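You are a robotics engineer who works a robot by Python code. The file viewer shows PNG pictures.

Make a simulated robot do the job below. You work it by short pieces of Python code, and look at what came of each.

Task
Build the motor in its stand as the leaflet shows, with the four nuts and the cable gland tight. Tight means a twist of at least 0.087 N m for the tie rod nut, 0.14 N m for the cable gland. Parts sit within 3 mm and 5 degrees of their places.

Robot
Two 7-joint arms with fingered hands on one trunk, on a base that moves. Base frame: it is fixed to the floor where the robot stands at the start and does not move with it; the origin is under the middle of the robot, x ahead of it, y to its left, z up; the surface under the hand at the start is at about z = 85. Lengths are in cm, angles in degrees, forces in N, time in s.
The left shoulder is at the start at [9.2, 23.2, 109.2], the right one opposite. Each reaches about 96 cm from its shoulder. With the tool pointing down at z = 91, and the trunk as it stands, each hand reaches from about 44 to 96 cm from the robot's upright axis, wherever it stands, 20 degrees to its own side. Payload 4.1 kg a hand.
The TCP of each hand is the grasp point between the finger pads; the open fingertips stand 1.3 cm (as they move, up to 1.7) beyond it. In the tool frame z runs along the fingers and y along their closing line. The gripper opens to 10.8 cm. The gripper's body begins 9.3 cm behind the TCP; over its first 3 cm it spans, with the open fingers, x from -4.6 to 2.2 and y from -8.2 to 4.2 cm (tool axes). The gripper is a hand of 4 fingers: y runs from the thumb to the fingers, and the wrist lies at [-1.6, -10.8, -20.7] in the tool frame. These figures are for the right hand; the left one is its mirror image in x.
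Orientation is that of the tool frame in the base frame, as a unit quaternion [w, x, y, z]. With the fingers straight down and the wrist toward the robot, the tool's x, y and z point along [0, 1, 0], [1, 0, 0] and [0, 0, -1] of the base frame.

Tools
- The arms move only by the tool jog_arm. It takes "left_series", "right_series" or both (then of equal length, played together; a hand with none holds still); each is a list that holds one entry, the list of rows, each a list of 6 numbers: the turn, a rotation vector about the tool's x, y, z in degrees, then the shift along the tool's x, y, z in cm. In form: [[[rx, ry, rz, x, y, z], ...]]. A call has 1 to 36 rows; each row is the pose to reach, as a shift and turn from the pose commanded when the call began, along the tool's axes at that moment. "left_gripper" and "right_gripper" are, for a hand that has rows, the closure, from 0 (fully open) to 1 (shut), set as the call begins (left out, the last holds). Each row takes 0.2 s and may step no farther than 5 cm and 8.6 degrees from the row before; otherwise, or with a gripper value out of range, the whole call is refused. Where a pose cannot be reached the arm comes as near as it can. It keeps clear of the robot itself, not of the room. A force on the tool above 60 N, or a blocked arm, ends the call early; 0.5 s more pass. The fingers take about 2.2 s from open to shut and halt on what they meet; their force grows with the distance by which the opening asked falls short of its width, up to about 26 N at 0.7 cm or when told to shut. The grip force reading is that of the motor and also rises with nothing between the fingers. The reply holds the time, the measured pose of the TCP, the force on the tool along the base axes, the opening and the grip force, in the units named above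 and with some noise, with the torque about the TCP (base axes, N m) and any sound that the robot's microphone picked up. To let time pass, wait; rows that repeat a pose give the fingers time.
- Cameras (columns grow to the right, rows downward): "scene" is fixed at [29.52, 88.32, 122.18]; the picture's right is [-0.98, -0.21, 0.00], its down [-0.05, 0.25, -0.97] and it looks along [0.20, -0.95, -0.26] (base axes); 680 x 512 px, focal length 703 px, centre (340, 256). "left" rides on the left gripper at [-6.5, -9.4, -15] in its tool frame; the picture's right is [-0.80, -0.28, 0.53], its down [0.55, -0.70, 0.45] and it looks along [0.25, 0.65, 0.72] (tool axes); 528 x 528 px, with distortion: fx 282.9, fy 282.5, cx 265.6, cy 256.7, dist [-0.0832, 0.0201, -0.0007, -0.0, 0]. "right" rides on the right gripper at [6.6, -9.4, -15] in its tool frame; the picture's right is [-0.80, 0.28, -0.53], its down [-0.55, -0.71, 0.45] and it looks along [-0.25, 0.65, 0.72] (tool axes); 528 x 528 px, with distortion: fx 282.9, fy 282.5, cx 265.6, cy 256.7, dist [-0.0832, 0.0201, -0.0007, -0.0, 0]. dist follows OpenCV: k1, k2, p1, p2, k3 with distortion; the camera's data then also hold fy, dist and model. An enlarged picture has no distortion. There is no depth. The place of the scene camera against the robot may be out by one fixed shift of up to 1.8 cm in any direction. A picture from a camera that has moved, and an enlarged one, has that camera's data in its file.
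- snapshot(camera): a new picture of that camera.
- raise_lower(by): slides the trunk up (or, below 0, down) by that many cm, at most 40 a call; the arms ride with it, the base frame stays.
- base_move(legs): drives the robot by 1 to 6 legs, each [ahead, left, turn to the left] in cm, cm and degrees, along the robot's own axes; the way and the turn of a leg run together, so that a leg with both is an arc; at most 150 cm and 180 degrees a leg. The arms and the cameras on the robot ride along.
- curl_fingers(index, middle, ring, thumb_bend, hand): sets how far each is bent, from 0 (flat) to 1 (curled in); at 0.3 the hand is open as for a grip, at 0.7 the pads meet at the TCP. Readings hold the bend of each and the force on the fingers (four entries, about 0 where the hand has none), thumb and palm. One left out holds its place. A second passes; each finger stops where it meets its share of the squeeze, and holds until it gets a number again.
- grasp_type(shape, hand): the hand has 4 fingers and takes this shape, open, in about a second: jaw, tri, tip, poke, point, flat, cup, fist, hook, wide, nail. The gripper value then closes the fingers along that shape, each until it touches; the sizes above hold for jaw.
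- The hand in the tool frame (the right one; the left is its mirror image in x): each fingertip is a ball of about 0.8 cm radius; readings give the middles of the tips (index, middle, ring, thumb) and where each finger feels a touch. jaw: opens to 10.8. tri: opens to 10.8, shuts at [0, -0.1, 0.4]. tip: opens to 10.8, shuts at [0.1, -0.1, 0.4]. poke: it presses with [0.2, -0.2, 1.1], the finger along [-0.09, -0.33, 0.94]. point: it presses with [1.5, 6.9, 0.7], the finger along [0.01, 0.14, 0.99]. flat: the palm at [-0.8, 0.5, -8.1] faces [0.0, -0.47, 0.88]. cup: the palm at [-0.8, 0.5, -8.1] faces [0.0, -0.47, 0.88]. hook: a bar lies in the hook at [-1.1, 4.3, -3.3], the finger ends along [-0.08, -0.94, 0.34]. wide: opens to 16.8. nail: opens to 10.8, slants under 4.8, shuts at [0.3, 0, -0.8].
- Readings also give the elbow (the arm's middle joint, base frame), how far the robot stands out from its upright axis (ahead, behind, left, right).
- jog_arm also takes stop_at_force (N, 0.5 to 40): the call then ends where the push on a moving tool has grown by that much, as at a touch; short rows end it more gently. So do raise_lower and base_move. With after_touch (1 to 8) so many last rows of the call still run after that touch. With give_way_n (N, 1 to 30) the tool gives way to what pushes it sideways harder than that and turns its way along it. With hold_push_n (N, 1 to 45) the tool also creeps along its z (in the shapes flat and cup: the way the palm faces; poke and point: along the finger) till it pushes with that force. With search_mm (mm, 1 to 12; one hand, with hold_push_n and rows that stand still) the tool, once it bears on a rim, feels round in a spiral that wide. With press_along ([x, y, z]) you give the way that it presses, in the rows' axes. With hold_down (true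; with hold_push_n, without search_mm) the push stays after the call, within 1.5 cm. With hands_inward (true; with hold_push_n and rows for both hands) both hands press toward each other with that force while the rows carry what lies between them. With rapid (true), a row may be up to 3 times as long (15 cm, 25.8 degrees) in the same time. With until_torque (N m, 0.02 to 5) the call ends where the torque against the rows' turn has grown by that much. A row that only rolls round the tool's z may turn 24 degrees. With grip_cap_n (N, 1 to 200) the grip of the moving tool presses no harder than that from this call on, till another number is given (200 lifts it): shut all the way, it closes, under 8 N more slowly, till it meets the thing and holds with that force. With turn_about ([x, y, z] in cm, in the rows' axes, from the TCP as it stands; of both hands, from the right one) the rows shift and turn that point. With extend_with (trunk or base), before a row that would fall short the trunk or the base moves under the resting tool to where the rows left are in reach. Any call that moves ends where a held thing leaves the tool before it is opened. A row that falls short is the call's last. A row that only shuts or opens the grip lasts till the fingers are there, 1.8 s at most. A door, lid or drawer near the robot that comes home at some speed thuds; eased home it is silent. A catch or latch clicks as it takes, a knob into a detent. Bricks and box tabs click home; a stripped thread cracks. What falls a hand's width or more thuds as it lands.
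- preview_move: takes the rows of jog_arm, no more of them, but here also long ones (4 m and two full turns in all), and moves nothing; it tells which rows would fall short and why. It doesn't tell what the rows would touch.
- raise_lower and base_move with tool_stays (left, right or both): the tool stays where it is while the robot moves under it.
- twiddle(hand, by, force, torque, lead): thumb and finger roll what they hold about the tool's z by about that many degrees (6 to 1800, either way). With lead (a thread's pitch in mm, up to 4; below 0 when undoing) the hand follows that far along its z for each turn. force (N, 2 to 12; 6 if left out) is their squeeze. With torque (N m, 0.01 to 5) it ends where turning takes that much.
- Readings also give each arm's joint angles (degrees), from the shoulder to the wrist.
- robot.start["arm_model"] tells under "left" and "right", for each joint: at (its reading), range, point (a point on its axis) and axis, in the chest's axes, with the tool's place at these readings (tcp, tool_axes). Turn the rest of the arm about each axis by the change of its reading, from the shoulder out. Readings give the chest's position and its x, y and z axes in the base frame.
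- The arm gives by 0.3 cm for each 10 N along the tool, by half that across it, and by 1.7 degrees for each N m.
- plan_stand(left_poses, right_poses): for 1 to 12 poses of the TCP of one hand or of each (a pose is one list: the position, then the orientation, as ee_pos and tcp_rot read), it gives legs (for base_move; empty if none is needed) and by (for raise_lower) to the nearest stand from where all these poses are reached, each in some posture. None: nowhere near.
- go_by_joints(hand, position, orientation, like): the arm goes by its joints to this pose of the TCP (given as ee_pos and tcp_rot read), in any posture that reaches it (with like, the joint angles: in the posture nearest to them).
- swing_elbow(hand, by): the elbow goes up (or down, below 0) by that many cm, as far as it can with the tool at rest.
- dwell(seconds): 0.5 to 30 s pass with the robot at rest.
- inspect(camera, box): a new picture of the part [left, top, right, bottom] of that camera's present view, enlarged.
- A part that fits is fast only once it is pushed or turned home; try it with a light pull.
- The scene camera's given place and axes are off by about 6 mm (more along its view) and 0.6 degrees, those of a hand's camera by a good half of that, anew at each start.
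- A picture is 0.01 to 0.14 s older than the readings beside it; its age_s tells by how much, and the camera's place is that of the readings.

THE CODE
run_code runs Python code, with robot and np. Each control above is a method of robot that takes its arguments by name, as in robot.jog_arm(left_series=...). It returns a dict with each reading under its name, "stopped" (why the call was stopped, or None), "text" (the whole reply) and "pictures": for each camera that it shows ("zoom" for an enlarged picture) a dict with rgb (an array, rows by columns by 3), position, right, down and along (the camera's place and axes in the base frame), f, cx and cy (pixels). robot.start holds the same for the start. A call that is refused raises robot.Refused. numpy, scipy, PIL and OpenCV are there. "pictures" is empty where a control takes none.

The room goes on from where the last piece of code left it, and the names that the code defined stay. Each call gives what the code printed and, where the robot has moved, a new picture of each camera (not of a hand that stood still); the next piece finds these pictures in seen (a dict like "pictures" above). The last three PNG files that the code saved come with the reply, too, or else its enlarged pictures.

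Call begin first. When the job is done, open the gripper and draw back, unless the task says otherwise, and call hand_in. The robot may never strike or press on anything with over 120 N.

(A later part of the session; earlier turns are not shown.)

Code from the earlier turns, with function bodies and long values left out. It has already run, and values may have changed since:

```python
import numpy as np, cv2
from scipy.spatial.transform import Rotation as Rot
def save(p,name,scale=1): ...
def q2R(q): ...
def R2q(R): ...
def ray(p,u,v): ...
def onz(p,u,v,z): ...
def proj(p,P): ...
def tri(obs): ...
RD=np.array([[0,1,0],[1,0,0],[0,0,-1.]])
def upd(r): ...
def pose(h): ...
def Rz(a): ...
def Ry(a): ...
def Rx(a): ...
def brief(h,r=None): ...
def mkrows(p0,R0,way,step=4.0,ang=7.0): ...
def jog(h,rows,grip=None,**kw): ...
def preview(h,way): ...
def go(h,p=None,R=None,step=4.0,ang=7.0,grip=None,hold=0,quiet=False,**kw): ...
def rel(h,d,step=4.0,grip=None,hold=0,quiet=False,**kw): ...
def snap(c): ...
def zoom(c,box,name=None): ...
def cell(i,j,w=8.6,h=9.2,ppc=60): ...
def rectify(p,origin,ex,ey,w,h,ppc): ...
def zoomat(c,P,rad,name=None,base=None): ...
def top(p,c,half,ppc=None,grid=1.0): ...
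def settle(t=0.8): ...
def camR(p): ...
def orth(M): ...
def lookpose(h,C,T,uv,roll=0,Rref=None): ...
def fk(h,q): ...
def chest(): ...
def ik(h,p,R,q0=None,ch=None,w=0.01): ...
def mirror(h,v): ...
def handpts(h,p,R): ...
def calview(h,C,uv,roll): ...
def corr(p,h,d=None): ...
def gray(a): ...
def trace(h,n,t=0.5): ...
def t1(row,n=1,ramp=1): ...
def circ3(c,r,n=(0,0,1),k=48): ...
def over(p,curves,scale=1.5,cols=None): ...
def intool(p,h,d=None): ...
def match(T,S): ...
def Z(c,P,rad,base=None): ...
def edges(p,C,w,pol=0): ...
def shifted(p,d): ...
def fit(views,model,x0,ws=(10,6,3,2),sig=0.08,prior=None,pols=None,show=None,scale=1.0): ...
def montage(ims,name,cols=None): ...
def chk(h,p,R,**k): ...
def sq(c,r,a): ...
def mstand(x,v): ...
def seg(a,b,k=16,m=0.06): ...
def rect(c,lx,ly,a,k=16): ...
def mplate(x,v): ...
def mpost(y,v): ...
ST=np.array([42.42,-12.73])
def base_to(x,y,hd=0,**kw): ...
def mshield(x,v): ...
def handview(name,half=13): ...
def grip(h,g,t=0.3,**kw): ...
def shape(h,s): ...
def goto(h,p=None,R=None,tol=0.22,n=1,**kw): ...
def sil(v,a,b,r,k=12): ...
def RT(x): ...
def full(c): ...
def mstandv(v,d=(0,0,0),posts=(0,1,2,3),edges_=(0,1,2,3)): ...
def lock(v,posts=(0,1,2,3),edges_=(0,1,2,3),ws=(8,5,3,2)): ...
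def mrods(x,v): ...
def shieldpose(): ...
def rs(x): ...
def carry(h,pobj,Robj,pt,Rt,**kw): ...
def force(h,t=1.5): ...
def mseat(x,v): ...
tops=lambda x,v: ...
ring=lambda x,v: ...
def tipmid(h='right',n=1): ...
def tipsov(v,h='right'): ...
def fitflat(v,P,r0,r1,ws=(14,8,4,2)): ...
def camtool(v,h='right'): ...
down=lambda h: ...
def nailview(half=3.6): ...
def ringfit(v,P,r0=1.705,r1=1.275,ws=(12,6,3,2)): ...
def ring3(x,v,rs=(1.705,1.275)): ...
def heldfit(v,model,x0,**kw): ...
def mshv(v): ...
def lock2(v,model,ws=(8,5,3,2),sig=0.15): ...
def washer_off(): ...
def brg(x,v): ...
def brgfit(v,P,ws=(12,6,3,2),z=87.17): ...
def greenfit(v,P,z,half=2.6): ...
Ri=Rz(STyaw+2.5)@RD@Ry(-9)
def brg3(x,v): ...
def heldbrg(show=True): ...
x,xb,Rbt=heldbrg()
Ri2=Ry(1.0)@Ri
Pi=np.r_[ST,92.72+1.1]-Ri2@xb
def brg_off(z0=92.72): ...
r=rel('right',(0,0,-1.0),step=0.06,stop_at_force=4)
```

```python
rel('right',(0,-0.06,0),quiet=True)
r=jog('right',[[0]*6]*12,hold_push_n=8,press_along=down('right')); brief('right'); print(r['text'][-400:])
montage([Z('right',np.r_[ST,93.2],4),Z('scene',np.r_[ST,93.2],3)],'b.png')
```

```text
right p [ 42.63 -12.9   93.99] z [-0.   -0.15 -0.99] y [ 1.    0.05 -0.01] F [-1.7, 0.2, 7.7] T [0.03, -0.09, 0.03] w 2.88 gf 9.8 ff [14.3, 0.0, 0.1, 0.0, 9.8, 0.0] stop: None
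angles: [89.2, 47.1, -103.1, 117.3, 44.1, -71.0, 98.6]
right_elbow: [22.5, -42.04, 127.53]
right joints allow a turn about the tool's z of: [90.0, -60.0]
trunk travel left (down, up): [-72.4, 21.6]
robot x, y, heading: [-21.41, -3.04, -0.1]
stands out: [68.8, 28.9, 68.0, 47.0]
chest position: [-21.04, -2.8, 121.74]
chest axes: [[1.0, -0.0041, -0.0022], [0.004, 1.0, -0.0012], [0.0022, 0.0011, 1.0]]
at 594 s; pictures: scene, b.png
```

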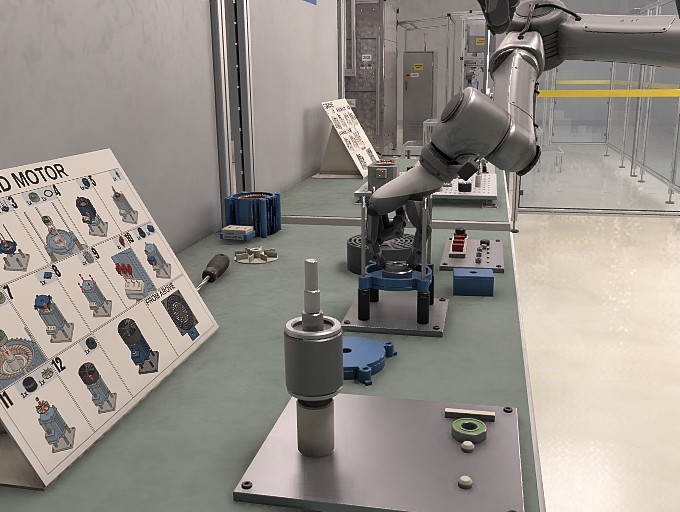

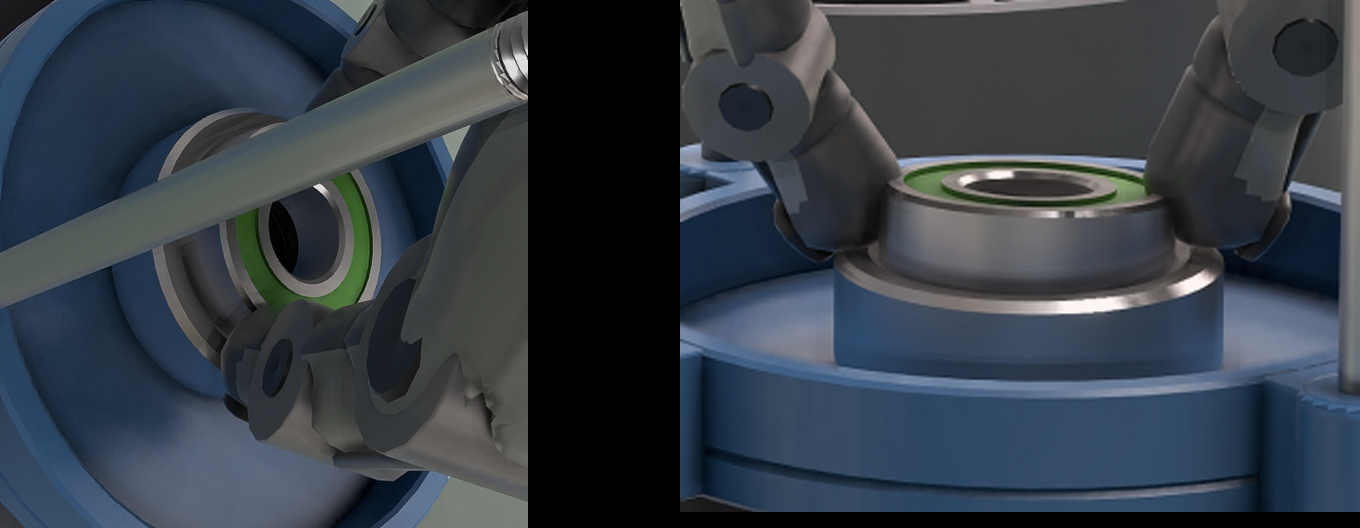

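```python
p0,R0=pose('right')
rows=mkrows(p0,R0,[(p0+[-0.1,-0.12,0],R0)],0.03); rows+= [rows[-1]]*4
r=jog('right',rows,hold_push_n=4,press_along=down('right')); brief('right')
montage([Z('right',np.r_[ST,93.2],4),Z('scene',np.r_[ST,93.2],3)],'b.png')
```

```text
right p [ 42.5  -13.01  93.97] z [-0.   -0.15 -0.99] y [ 1.    0.05 -0.01] F [1.2, 0.3, 3.9] T [0.03, -0.09, 0.02] w 2.85 gf 10.0 ff [12.8, 0.0, 0.0, 0.0, 8.3, 0.1] stop: None
at 596 s; pictures: scene, b.png
```

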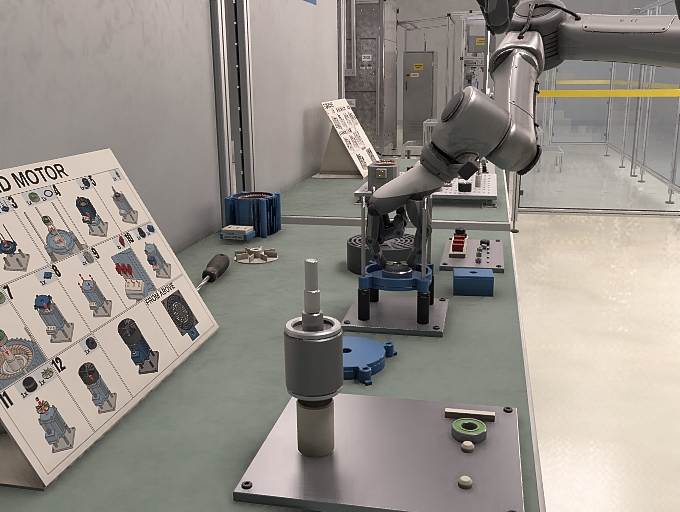

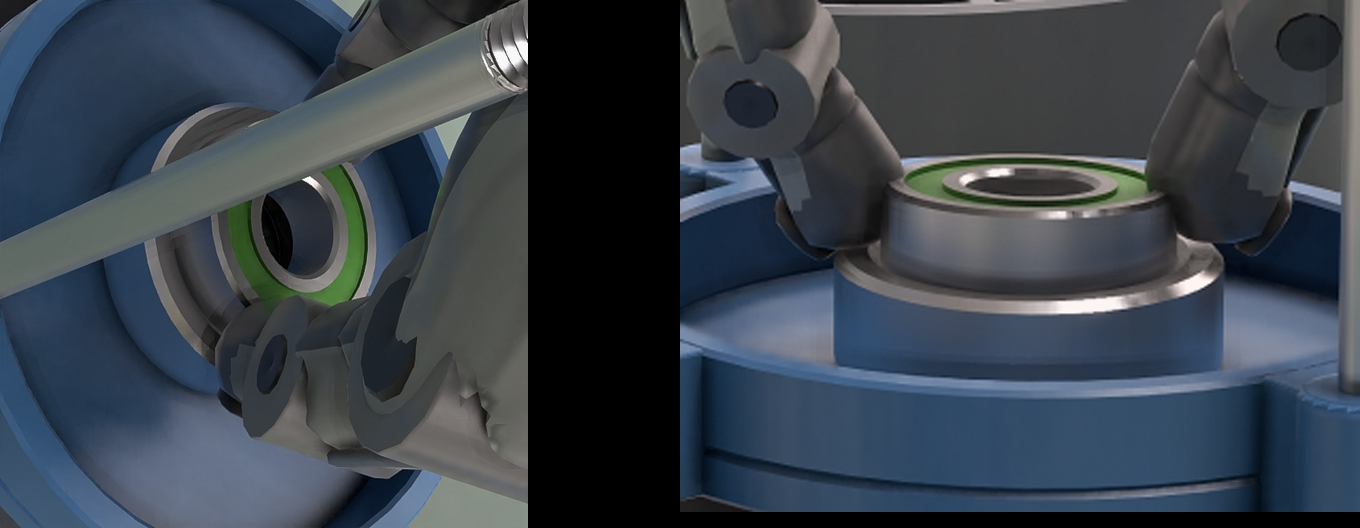

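```python
rel('right',(0.04,0.04,0.1),quiet=True)
grip('right',0.6,1.0)
montage([Z('right',np.r_[ST,93.2],4),Z('scene',np.r_[ST,93.2],3)],'b.png')
```

```text
grip 0.6 w 4.48 gf 0.1 ff [0.0, 0.0, 0.0, 0.0, 0.0, 0.1] tips [[-0.04, 2.99, 0.34], [-1.02, -0.42, -5.13], [-2.73, -0.8, -6.05], [-0.25, -3.01, 0.25]] F [0.1, -0.1, -0.5]
at 599 s; pictures: scene, right, b.png
```

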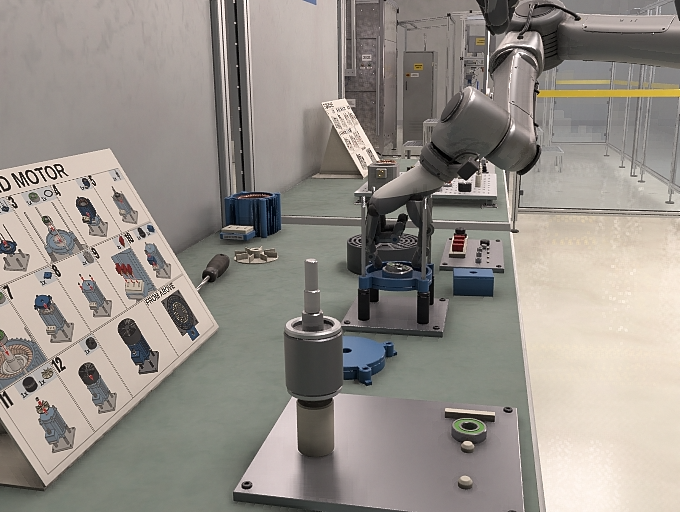

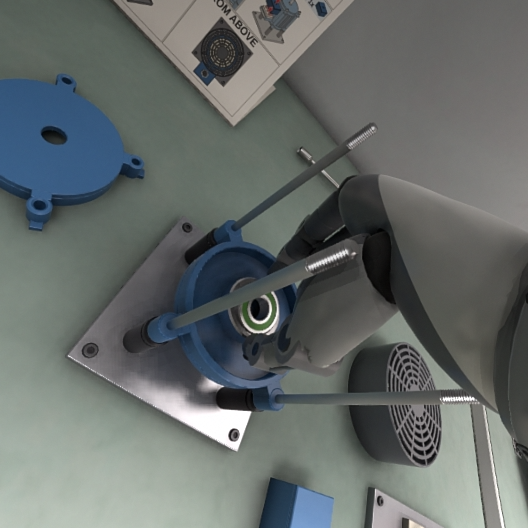

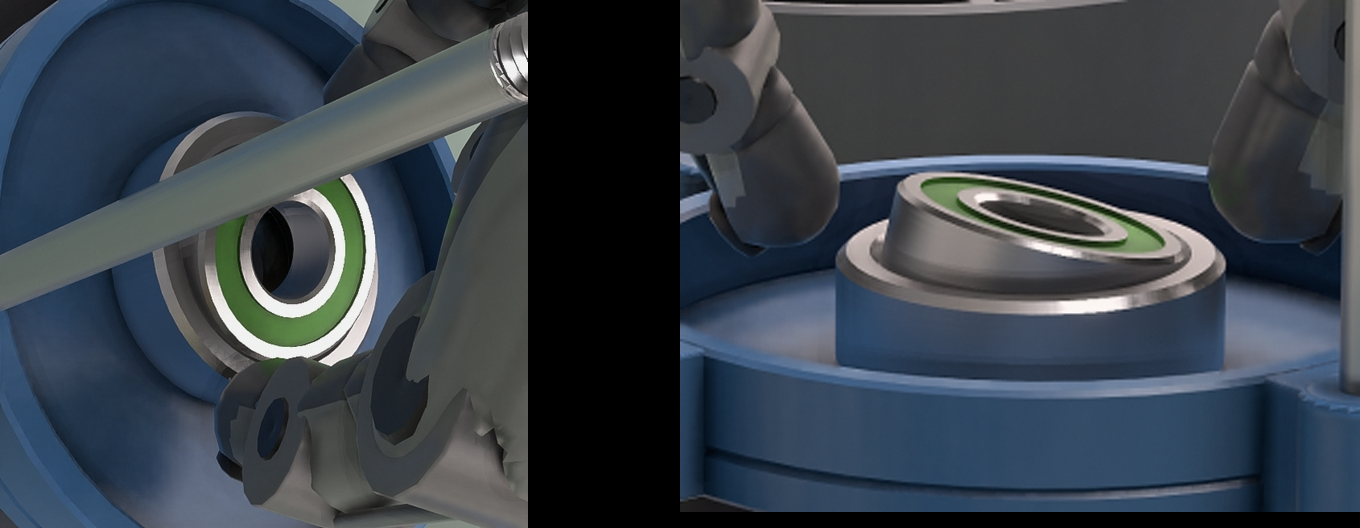

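```python
rel('right',(0,0,1.5),step=0.3,quiet=True)
grip('right',0.88)
r=rel('right',(0.05,0.1,-1.6),step=0.06,stop_at_force=5); force('right',1)
montage([Z('right',np.r_[ST,93.2],4),Z('scene',np.r_[ST,93.2],3)],'b.png')
```

```text
grip 0.88 w 1.25 gf 0.0 ff [0.1, 0.0, 0.0, 0.0, 0.0, 0.1] tips [[0.12, 1.41, 0.34], [-0.96, -0.31, -4.99], [-2.73, -0.8, -6.05], [0.03, -1.54, 0.22]] F [-0.4, 0.2, -0.2]
right p [ 42.59 -12.85  93.9 ] z [-0.01 -0.16 -0.99] y [ 1.    0.05 -0.02] F [-0.1, -0.3, 4.8] T [0.01, -0.03, -0.01] w 1.27 gf 0.0 ff [4.0, 0.0, 0.0, 0.0, 0.4, 0.1] stop: None
right p [ 42.59 -12.86  93.88] Fmean [-1.1, -0.4, 3.7] T [0.03, -0.06, -0.01] ff [4.5, 0.0, 0.0, 0.0, 0.3, 0.0] w 1.35
at 609 s; pictures: scene, right, b.png
```

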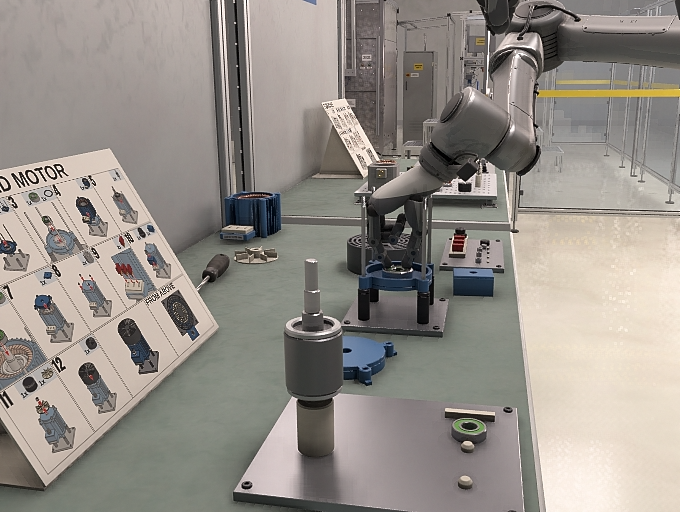

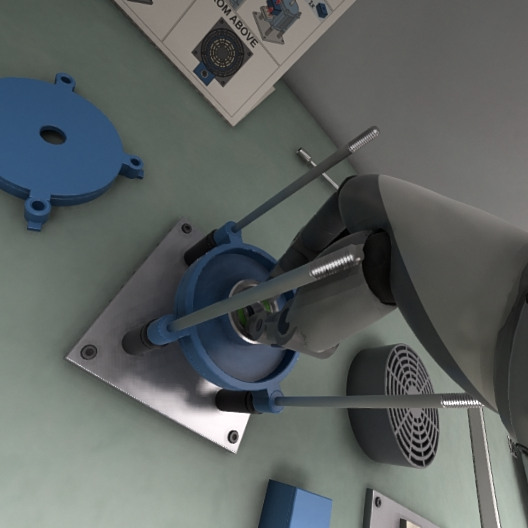

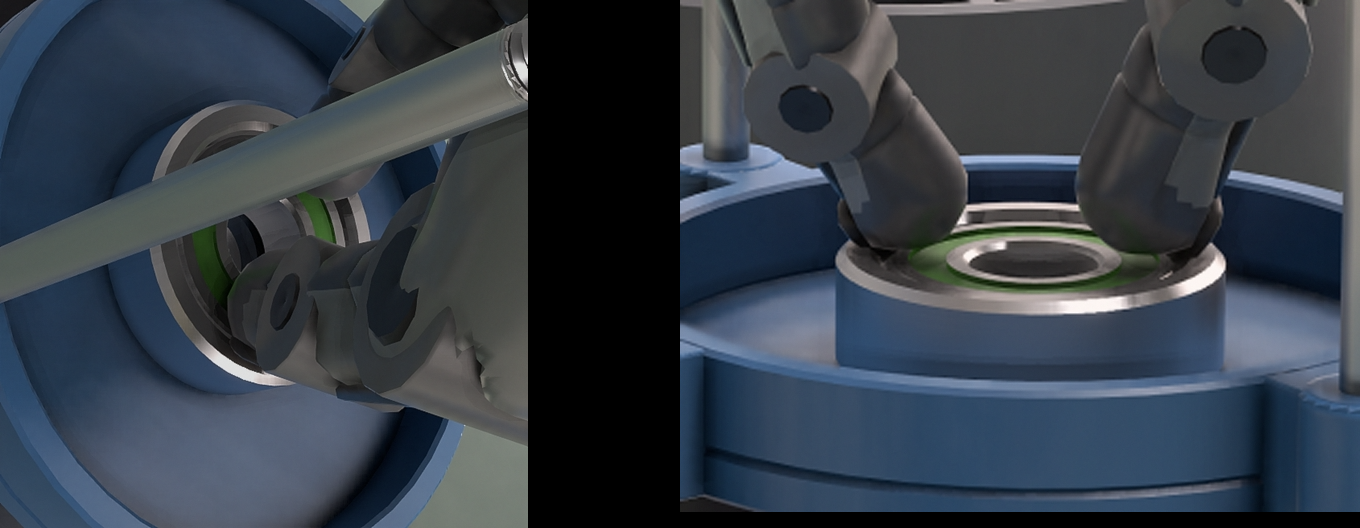

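```python
rel('right',(0,0,0.6),step=0.3,quiet=True); grip('right',0.95)
r=rel('right',(-0.05,0.05,-1.2),step=0.08,stop_at_force=10); force('right',1)
b0=Z('scene',np.r_[ST,93.2],3)
r=rel('right',(0,0,1),step=0.3,quiet=True); r=rel('right',(0,0,14),step=0.5,stop_at_force=2.5); settle()
goto('right',(44,-17,108),RD)
a=Z('right',np.r_[ST,92.6],3.5); b=Z('scene',np.r_[ST,92.6],3)
def bs(x,v): return [circ3([x[0],x[1],x[2]],1.03),circ3([x[0],x[1],x[2]],1.47),circ3([x[0],x[1],x[3]],2.24)]
c=greenfit(a,ST,92.5); x=fit([shifted(a,np.r_[ST-c,0]),b],bs,np.r_[ST,92.55,92.66],ws=(6,4,2)); print(x)
montage([b0,a,over(b,bs(x,b),1)],'b.png')
```

```text
grip 0.95 w 0.63 gf 0.1 ff [0.1, 0.1, 0.0, 0.0, 0.0, 0.1] tips [[0.14, 1.0, 0.39], [-0.99, -0.41, -5.16], [-2.73, -0.8, -6.05], [0.06, -1.0, 0.28]] F [0.2, -0.4, -0.8]
right p [ 42.62 -12.81  94.07] z [-0.   -0.16 -0.99] y [ 1.    0.05 -0.01] F [0.0, -0.2, -0.4] T [0.01, -0.03, 0.01] w 0.54 gf 8.4 ff [0.0, 0.0, 0.0, 0.1, 0.0, 0.1] stop: stopped in row 12 (right hand): the force on the tool changed by as much as was asked; the commanded pose now lies on the row's line, as far along as the tool got
right p [ 42.53 -12.83  94.09] Fmean [0.1, 0.4, 2.8] T [0.01, -0.07, 0.02] ff [2.4, 0.1, 0.1, 0.0, 0.1, 0.0] w 0.33
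right p [ 42.51 -12.99 109.24] z [-0.01 -0.16 -0.99] y [ 1.    0.05 -0.02] F [-0.4, -0.9, 0.4] T [0.02, 0.0, -0.01] w 0.55 gf 0.2 ff [0.0, 0.1, 0.1, 0.0, 0.1, 0.0] stop: None
right at [ 44.21 -16.8  107.97] err [ 0.21  0.2  -0.03] ang 0.16 F [-0.1, -0.9, 0.6] w 0.56 stop None
[ 42.41 -12.69  92.65  92.77]
at 627 s; pictures: scene, right, b.png
```

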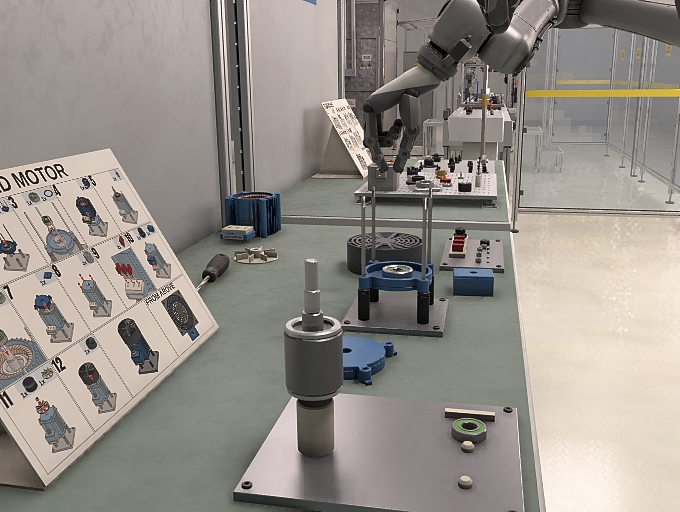

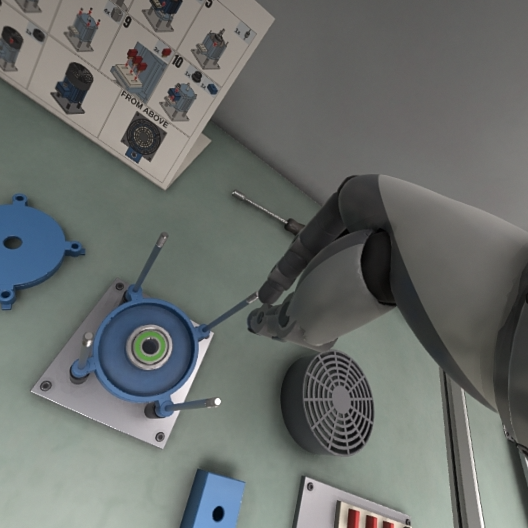

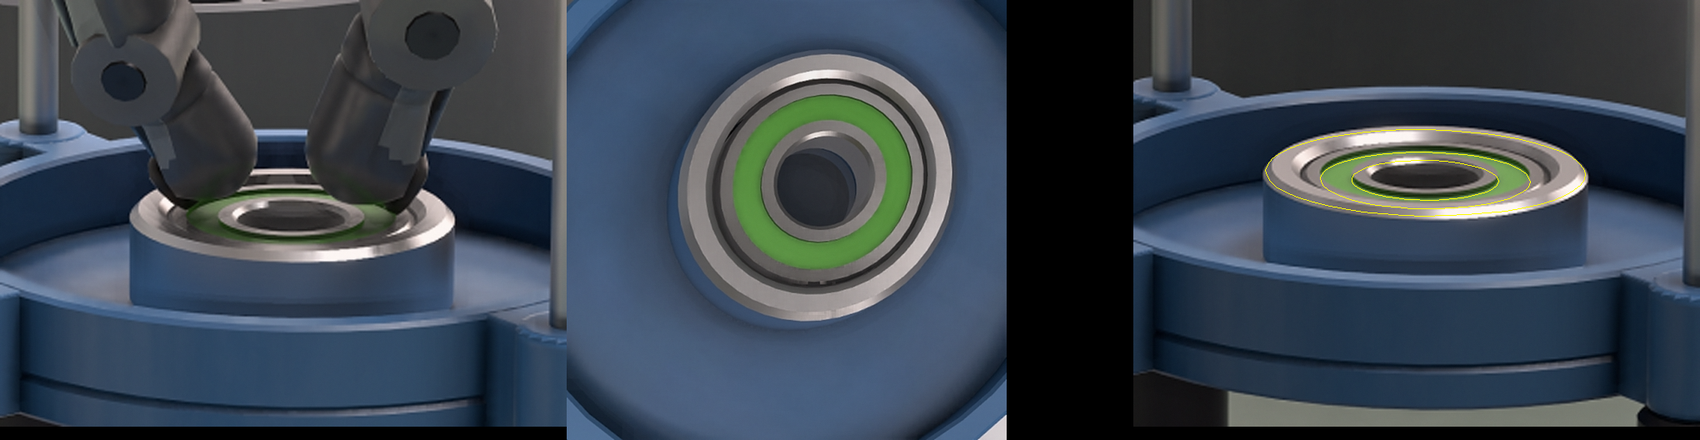

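```python
shape('right','wide'); grip('right',0.5,grip_cap_n=200)
go('right',(40,-25,116),RD,quiet=True)
go('left',(18,36,126),RD,quiet=True)
base_to(-4,-48)
SAV=[]; Sa=np.array([85,-65.5,91.])
for p,R in [((72,-72,110),RD),((74,-60,112),Rz(-35)@RD),((76,-73,112),Rz(35)@RD)]:
    if chk('right',p,R):
        go('right',p,R,quiet=True); settle(1); SAV.append(Z('right',Sa+[0,2,0],12))
montage([top(v,(85,-64,93.2),11,30) for v in SAV],'a.png')
zst=Z('scene',Sa,9); save(zst,'b.png',1.4)
```

```text
grip 0.5 w 8.34 gf 0.1 ff [0.0, 0.1, 0.1, 0.0, 0.0, 0.1] tips [[0.8, 5.04, 0.44], [-0.98, 5.04, 0.42], [-2.77, 4.95, -0.01], [-0.56, -4.92, 0.29]] F [-0.1, 0.0, 0.4]
base [-4.08, -47.88, -1.0] None
chk [ 72 -72 110] q [ 86.  61. -78.  97.  67. -64.  61.] e0.00 m47 minz 108.8 elbow [ 34. -94. 129.]
chk [ 74 -60 112] q [105.  39. -98.  84.  75. -80. 102.] e0.00 m35 minz 110.8 elbow [ 40. -79. 136.]
chk [ 76 -73 112] q [ 87.  56. -72.  75.  97. -57.   1.] e0.00 m58 minz 110.8 elbow [ 36. -92. 130.]
at 647 s; pictures: scene, right, left, a.png, b.png
```

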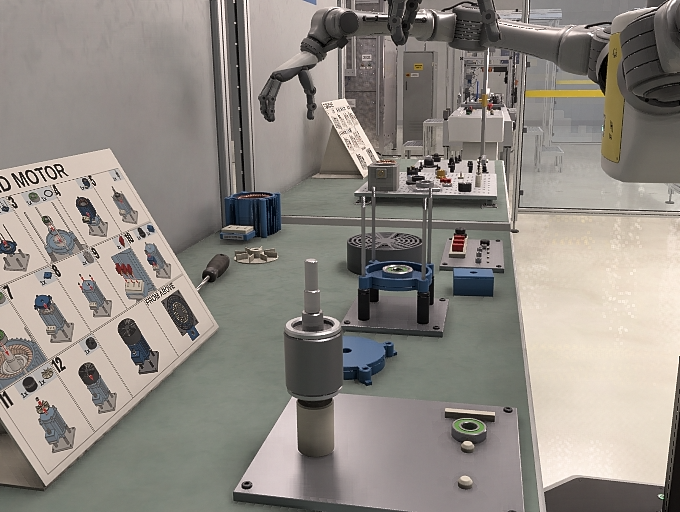

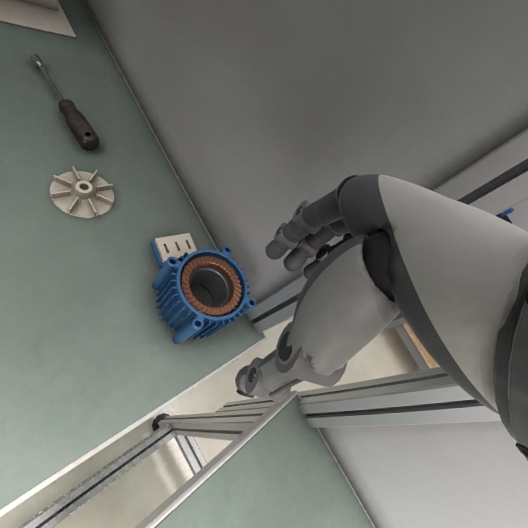

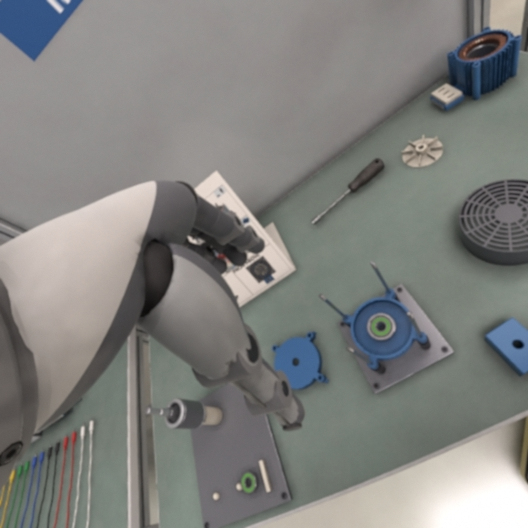

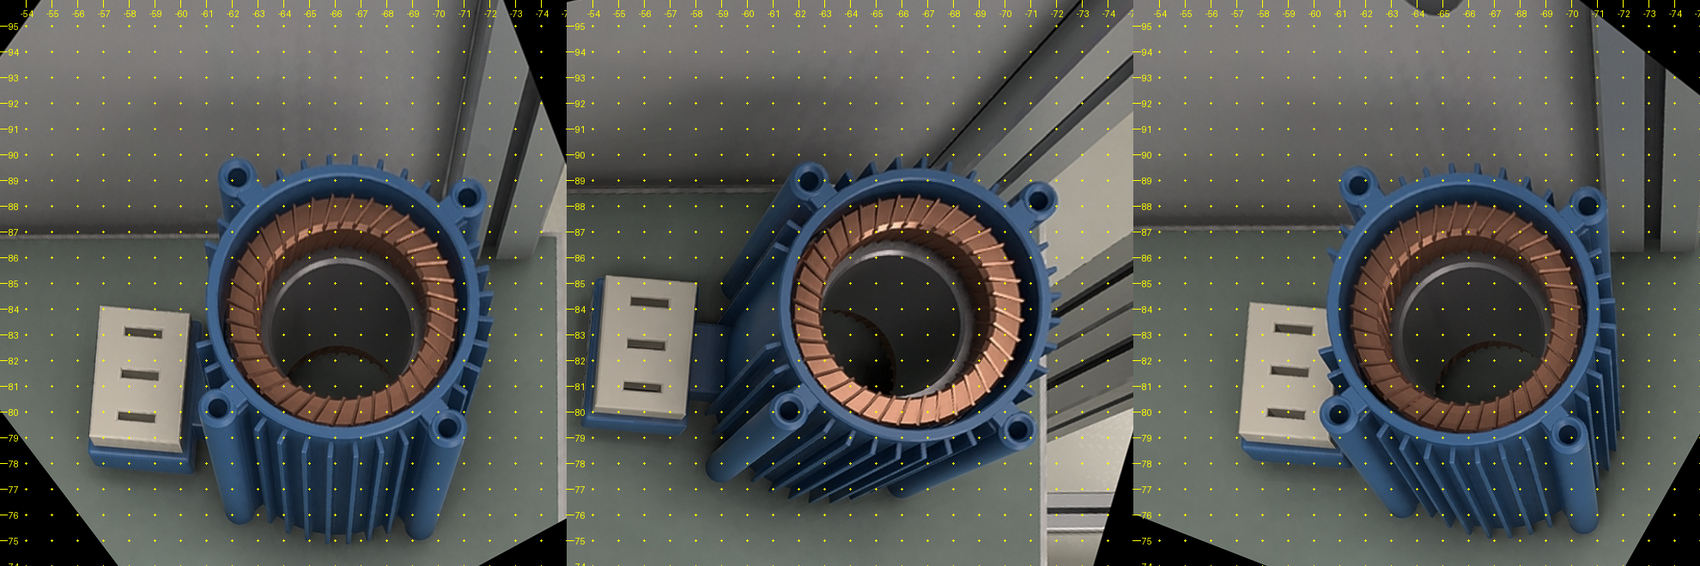

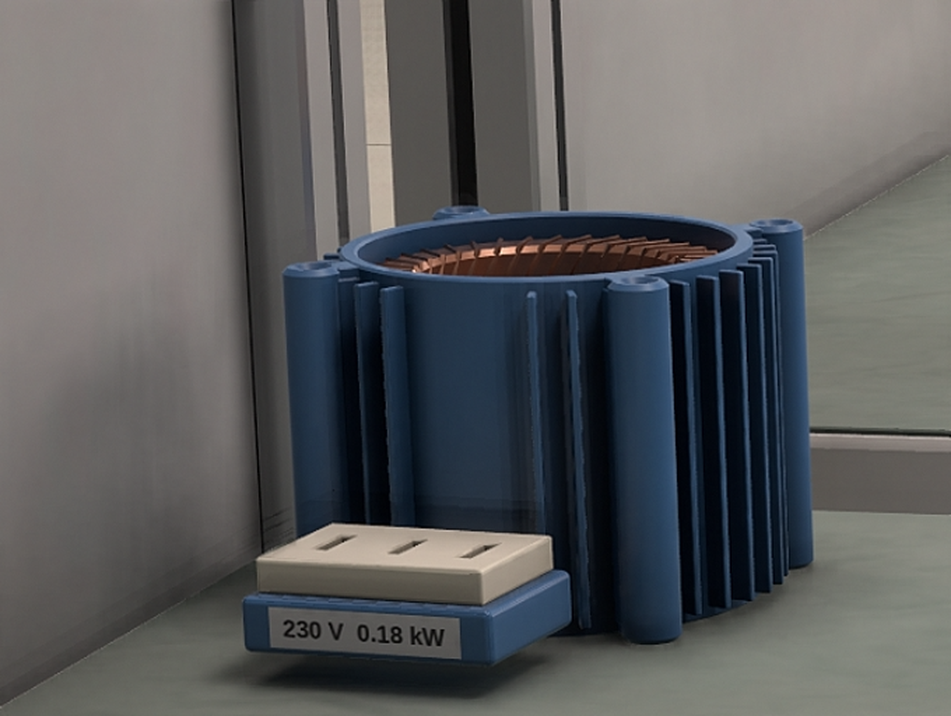

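```python
def t2v(v,x,y,z): 
    uv=proj(v,(x,y,z)); return (v,uv[0],uv[1])
H=[[(89.15,-62.15),(88.35,-71.1),(79.4,-70.35),(80.15,-61.45)],[(89.0,-62.45),(88.2,-71.3),(79.3,-70.55),(80.1,-61.65)],[(88.8,-61.7),(88.0,-70.65),(79.15,-69.9),(79.9,-60.95)]]
for k in range(4): print(tri([t2v(SAV[i],*H[i][k],93.2) for i in range(3)]))
print('wall foot',onz(*t2v(SAV[0],86.9,-56,93.2),85.25),onz(*t2v(SAV[1],88.7,-56,93.2),85.25),'post',onz(*t2v(SAV[0],85.95,-73,93.2),85.25),onz(*t2v(SAV[0],86,-71.6,93.2),85.25))
def mstat(x,v): return [circ3(P,x[5],k=14) for P in sq(x[:3],x[3],x[4])]+[circ3(x[:3],x[6])]
x=fit(SAV,mstat,[83.7,-65.9,94.3,6.14,-5,0.36,4.69],ws=(6,4,3,2),prior=[1,1,1,.1,5,.1,.1]); print(x,fit.shifts); SA0=x.copy()
montage([over(shifted(SAV[0],fit.shifts[0]),mstat(x,0),1.2),over(zst,mstat(x,0),1.2)],'a.png')
T=[[(84.1,-56.9),(83.8,-60.3),(78.9,-60.05),(79.1,-56.45)],[(85.3,-54.6),(85.05,-58.0),(80.0,-57.6),(80.3,-54.1)],[(84.25,-57.5),None,None,(79.25,-57.1)]]
for k in range(4): print(tri([t2v(SAV[i],*T[i][k],93.2) for i in range(3) if T[i][k]]))
```

```text
(array([ 88.33, -62.1 ,  94.09]), [0.16, 0.13, 0.21])
(array([ 87.66, -70.81,  93.94]), [0.16, 0.11, 0.2])
(array([ 78.96, -70.08,  93.94]), [0.15, 0.12, 0.19])
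(array([ 79.7 , -61.37,  93.97]), [0.18, 0.15, 0.23])
wall foot [ 93.12 -53.64  85.25] [ 93.27 -57.66  85.25] post [ 91.93 -74.88  85.25] [ 91.99 -73.13  85.25]
[ 83.67 -66.01  94.12   6.19  -4.88   0.4    4.72] [[ 0.01 -0.06  0.  ]
 [-0.04  0.02 -0.  ]
 [ 0.03  0.05  0.  ]]
(array([ 87.43, -55.42,  88.38]), [0.18, 0.15, 0.23])
(array([ 87.54, -59.43,  87.8 ]), [0.03, 0.03])
(array([ 81.83, -59.07,  87.57]), [0.05, 0.05])
(array([ 81.78, -54.87,  88.19]), [0.15, 0.14, 0.21])
at 647 s; pictures: a.png
```

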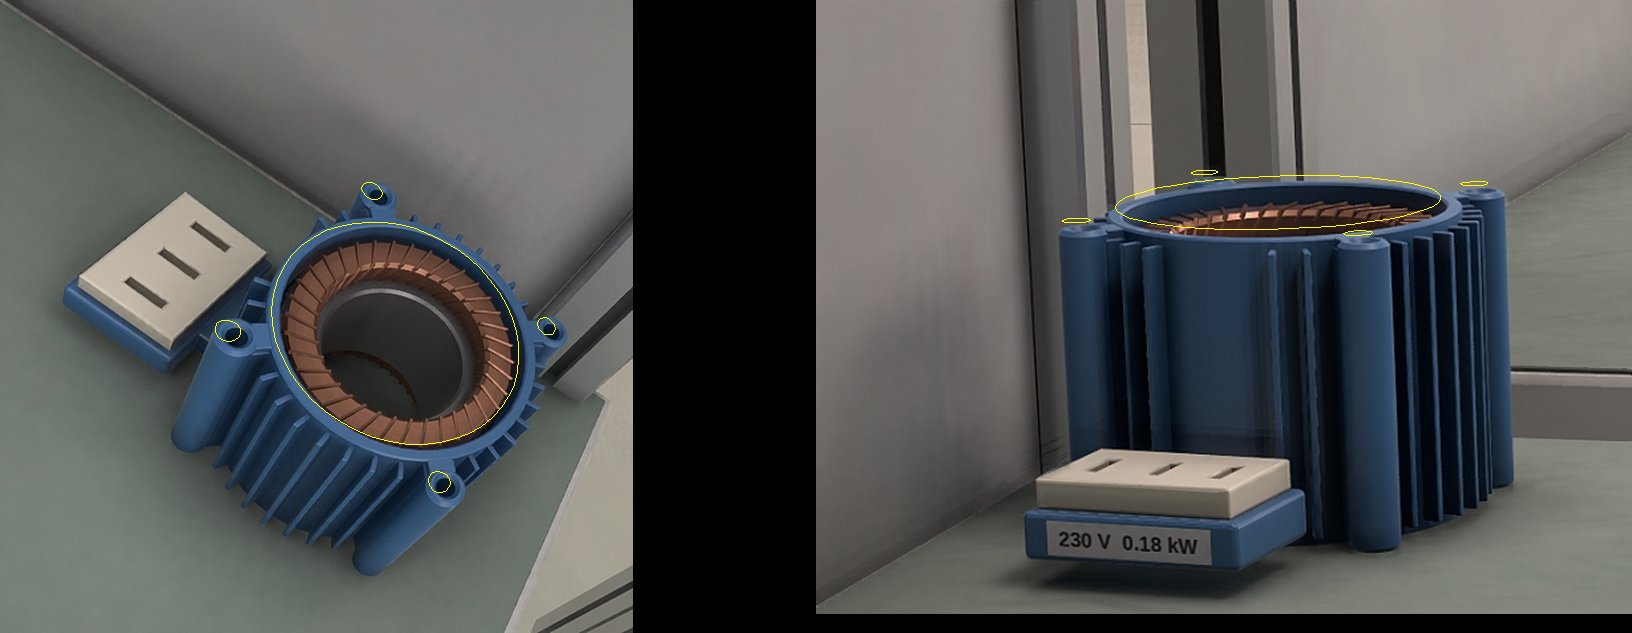

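```python
Rg=Rz(-4.85)@RD; Pg=np.array([83.66,-66.08,92.35])+Rg@[1.0,0,0]
go('right',(70,-65,112),Rg,quiet=True)
base_to(0,-45)
chk('right',Pg,Rg); chk('right',Pg+[0,0,15],Rg)
grip('right',0.25)
goto('right',Pg+[-0.2,0,10],Rg,step=2,stop_at_force=5); goto('right',Pg+[-0.1,0,3.6],Rg,step=1,stop_at_force=4)
xs=np.r_[83.66,-66.08,93.95,6.17,-4.85,0.36,4.69]
a=Z('right',Pg,10); b=Z('scene',Pg+[0,0,2],10)
montage([over(v,mstat(xs,v),1.2) for v in (a,b)],'a.png')
```

```text
base [-0.01, -44.21, -0.0] None
chk [ 83.74 -65.08  92.35] q [ 73.  42. -79.  73.  52. -55.  65.] e0.00 m60 minz 91.1 elbow [ 44. -83. 118.]
chk [ 83.74 -65.08 107.35] q [ 85.  47. -78.  77.  64. -65.  60.] e0.00 m50 minz 106.1 elbow [ 44. -84. 127.]
grip 0.25 w 12.58 gf 0.0 ff [0.1, 0.1, 0.1, 0.1, 0.0, 0.1] tips [[0.83, 7.06, -0.14], [-0.95, 6.94, -0.05], [-2.78, 7.11, -0.55], [-0.81, -7.02, -0.46]] F [-0.2, -0.1, 0.4]
right at [ 83.52 -65.05 102.49] err [-0.02  0.03  0.14] ang 0.37 F [0.3, 0.8, -0.8] w 12.58 stop None
right at [ 83.63 -65.09  95.91] err [-0.01 -0.01 -0.04] ang 0.25 F [0.1, -0.2, 0.2] w 12.58 stop None
at 663 s; pictures: scene, right, left, a.png
```

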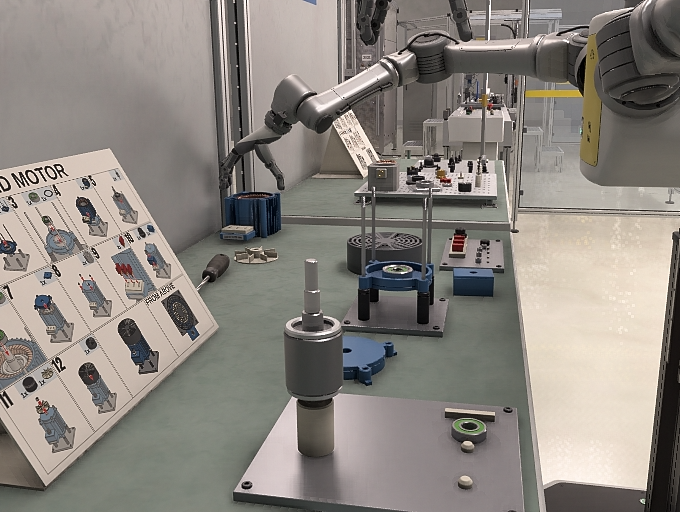

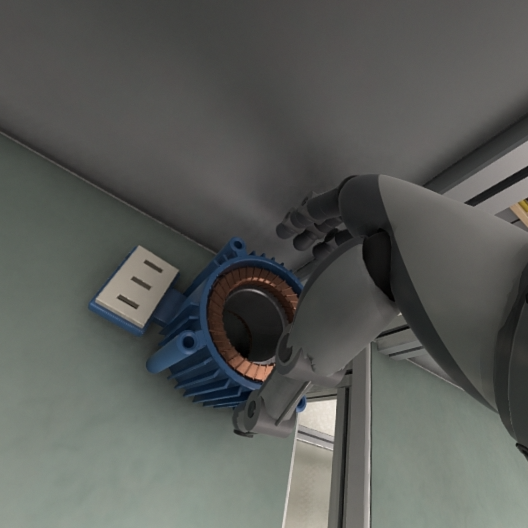

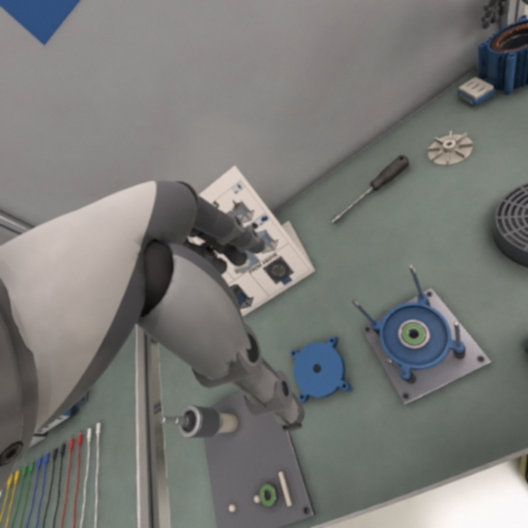

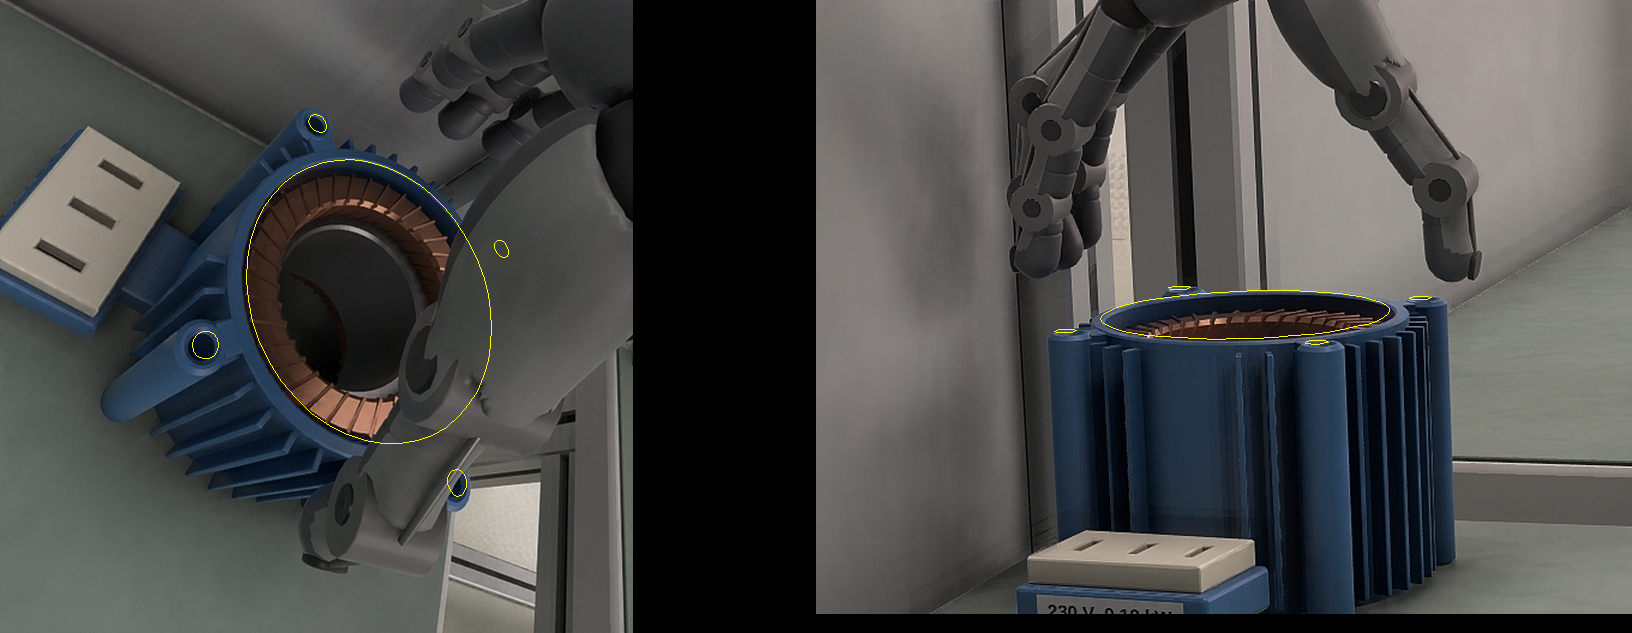

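```python
r=rel('right',(0,0,-3.6),step=0.3,stop_at_force=4); settle()
grip('right',0.31); grip('right',0.6,1.0)
b0=Z('scene',Pg,10)
r=rel('right',(0,0,2.5),step=0.2); force('right')
montage([b0,Z('scene',Pg,10)],'a.png')
```

```text
right p [ 83.66 -65.14  92.3 ] z [ 0. -0. -1.] y [ 1.   -0.08  0.  ] F [-1.0, -0.1, -0.5] T [0.0, 0.03, 0.03] w 12.58 gf 0.1 ff [0.0, 0.0, 0.0, 0.0, 0.0, 0.0] stop: None
grip 0.31 w 11.68 gf 6.7 ff [6.6, 2.5, 1.4, 0.0, 10.2, 0.0] tips [[0.91, 6.5, 0.04], [-1.02, 6.64, 0.26], [-2.72, 6.37, -0.01], [-0.71, -6.12, 0.1]] F [0.8, -0.2, 1.1]
grip 0.6 w 10.79 gf 26.2 ff [16.8, 9.4, 5.4, 0.1, 38.3, 0.0] tips [[0.9, 6.54, 0.15], [-0.97, 6.67, 0.25], [-2.81, 6.39, -0.04], [-0.78, -5.9, 0.22]] F [-5.4, 0.5, 3.0]
right p [ 83.84 -65.09  95.63] z [ 0.01  0.01 -1.  ] y [ 1.   -0.08  0.01] F [0.1, -1.7, 2.6] T [0.04, 0.05, 0.02] w 6.02 gf 26.0 ff [0.1, 0.1, 0.0, 0.0, 0.0, 0.0] stop: None
right p [ 83.8  -65.3   94.97] Fmean [4.6, -2.0, 1.9] T [0.02, 0.05, 0.0] ff [2.2, 0.0, 0.0, 0.0, 6.4, 0.1] w 6.58
at 675 s; pictures: scene, right, a.png
```

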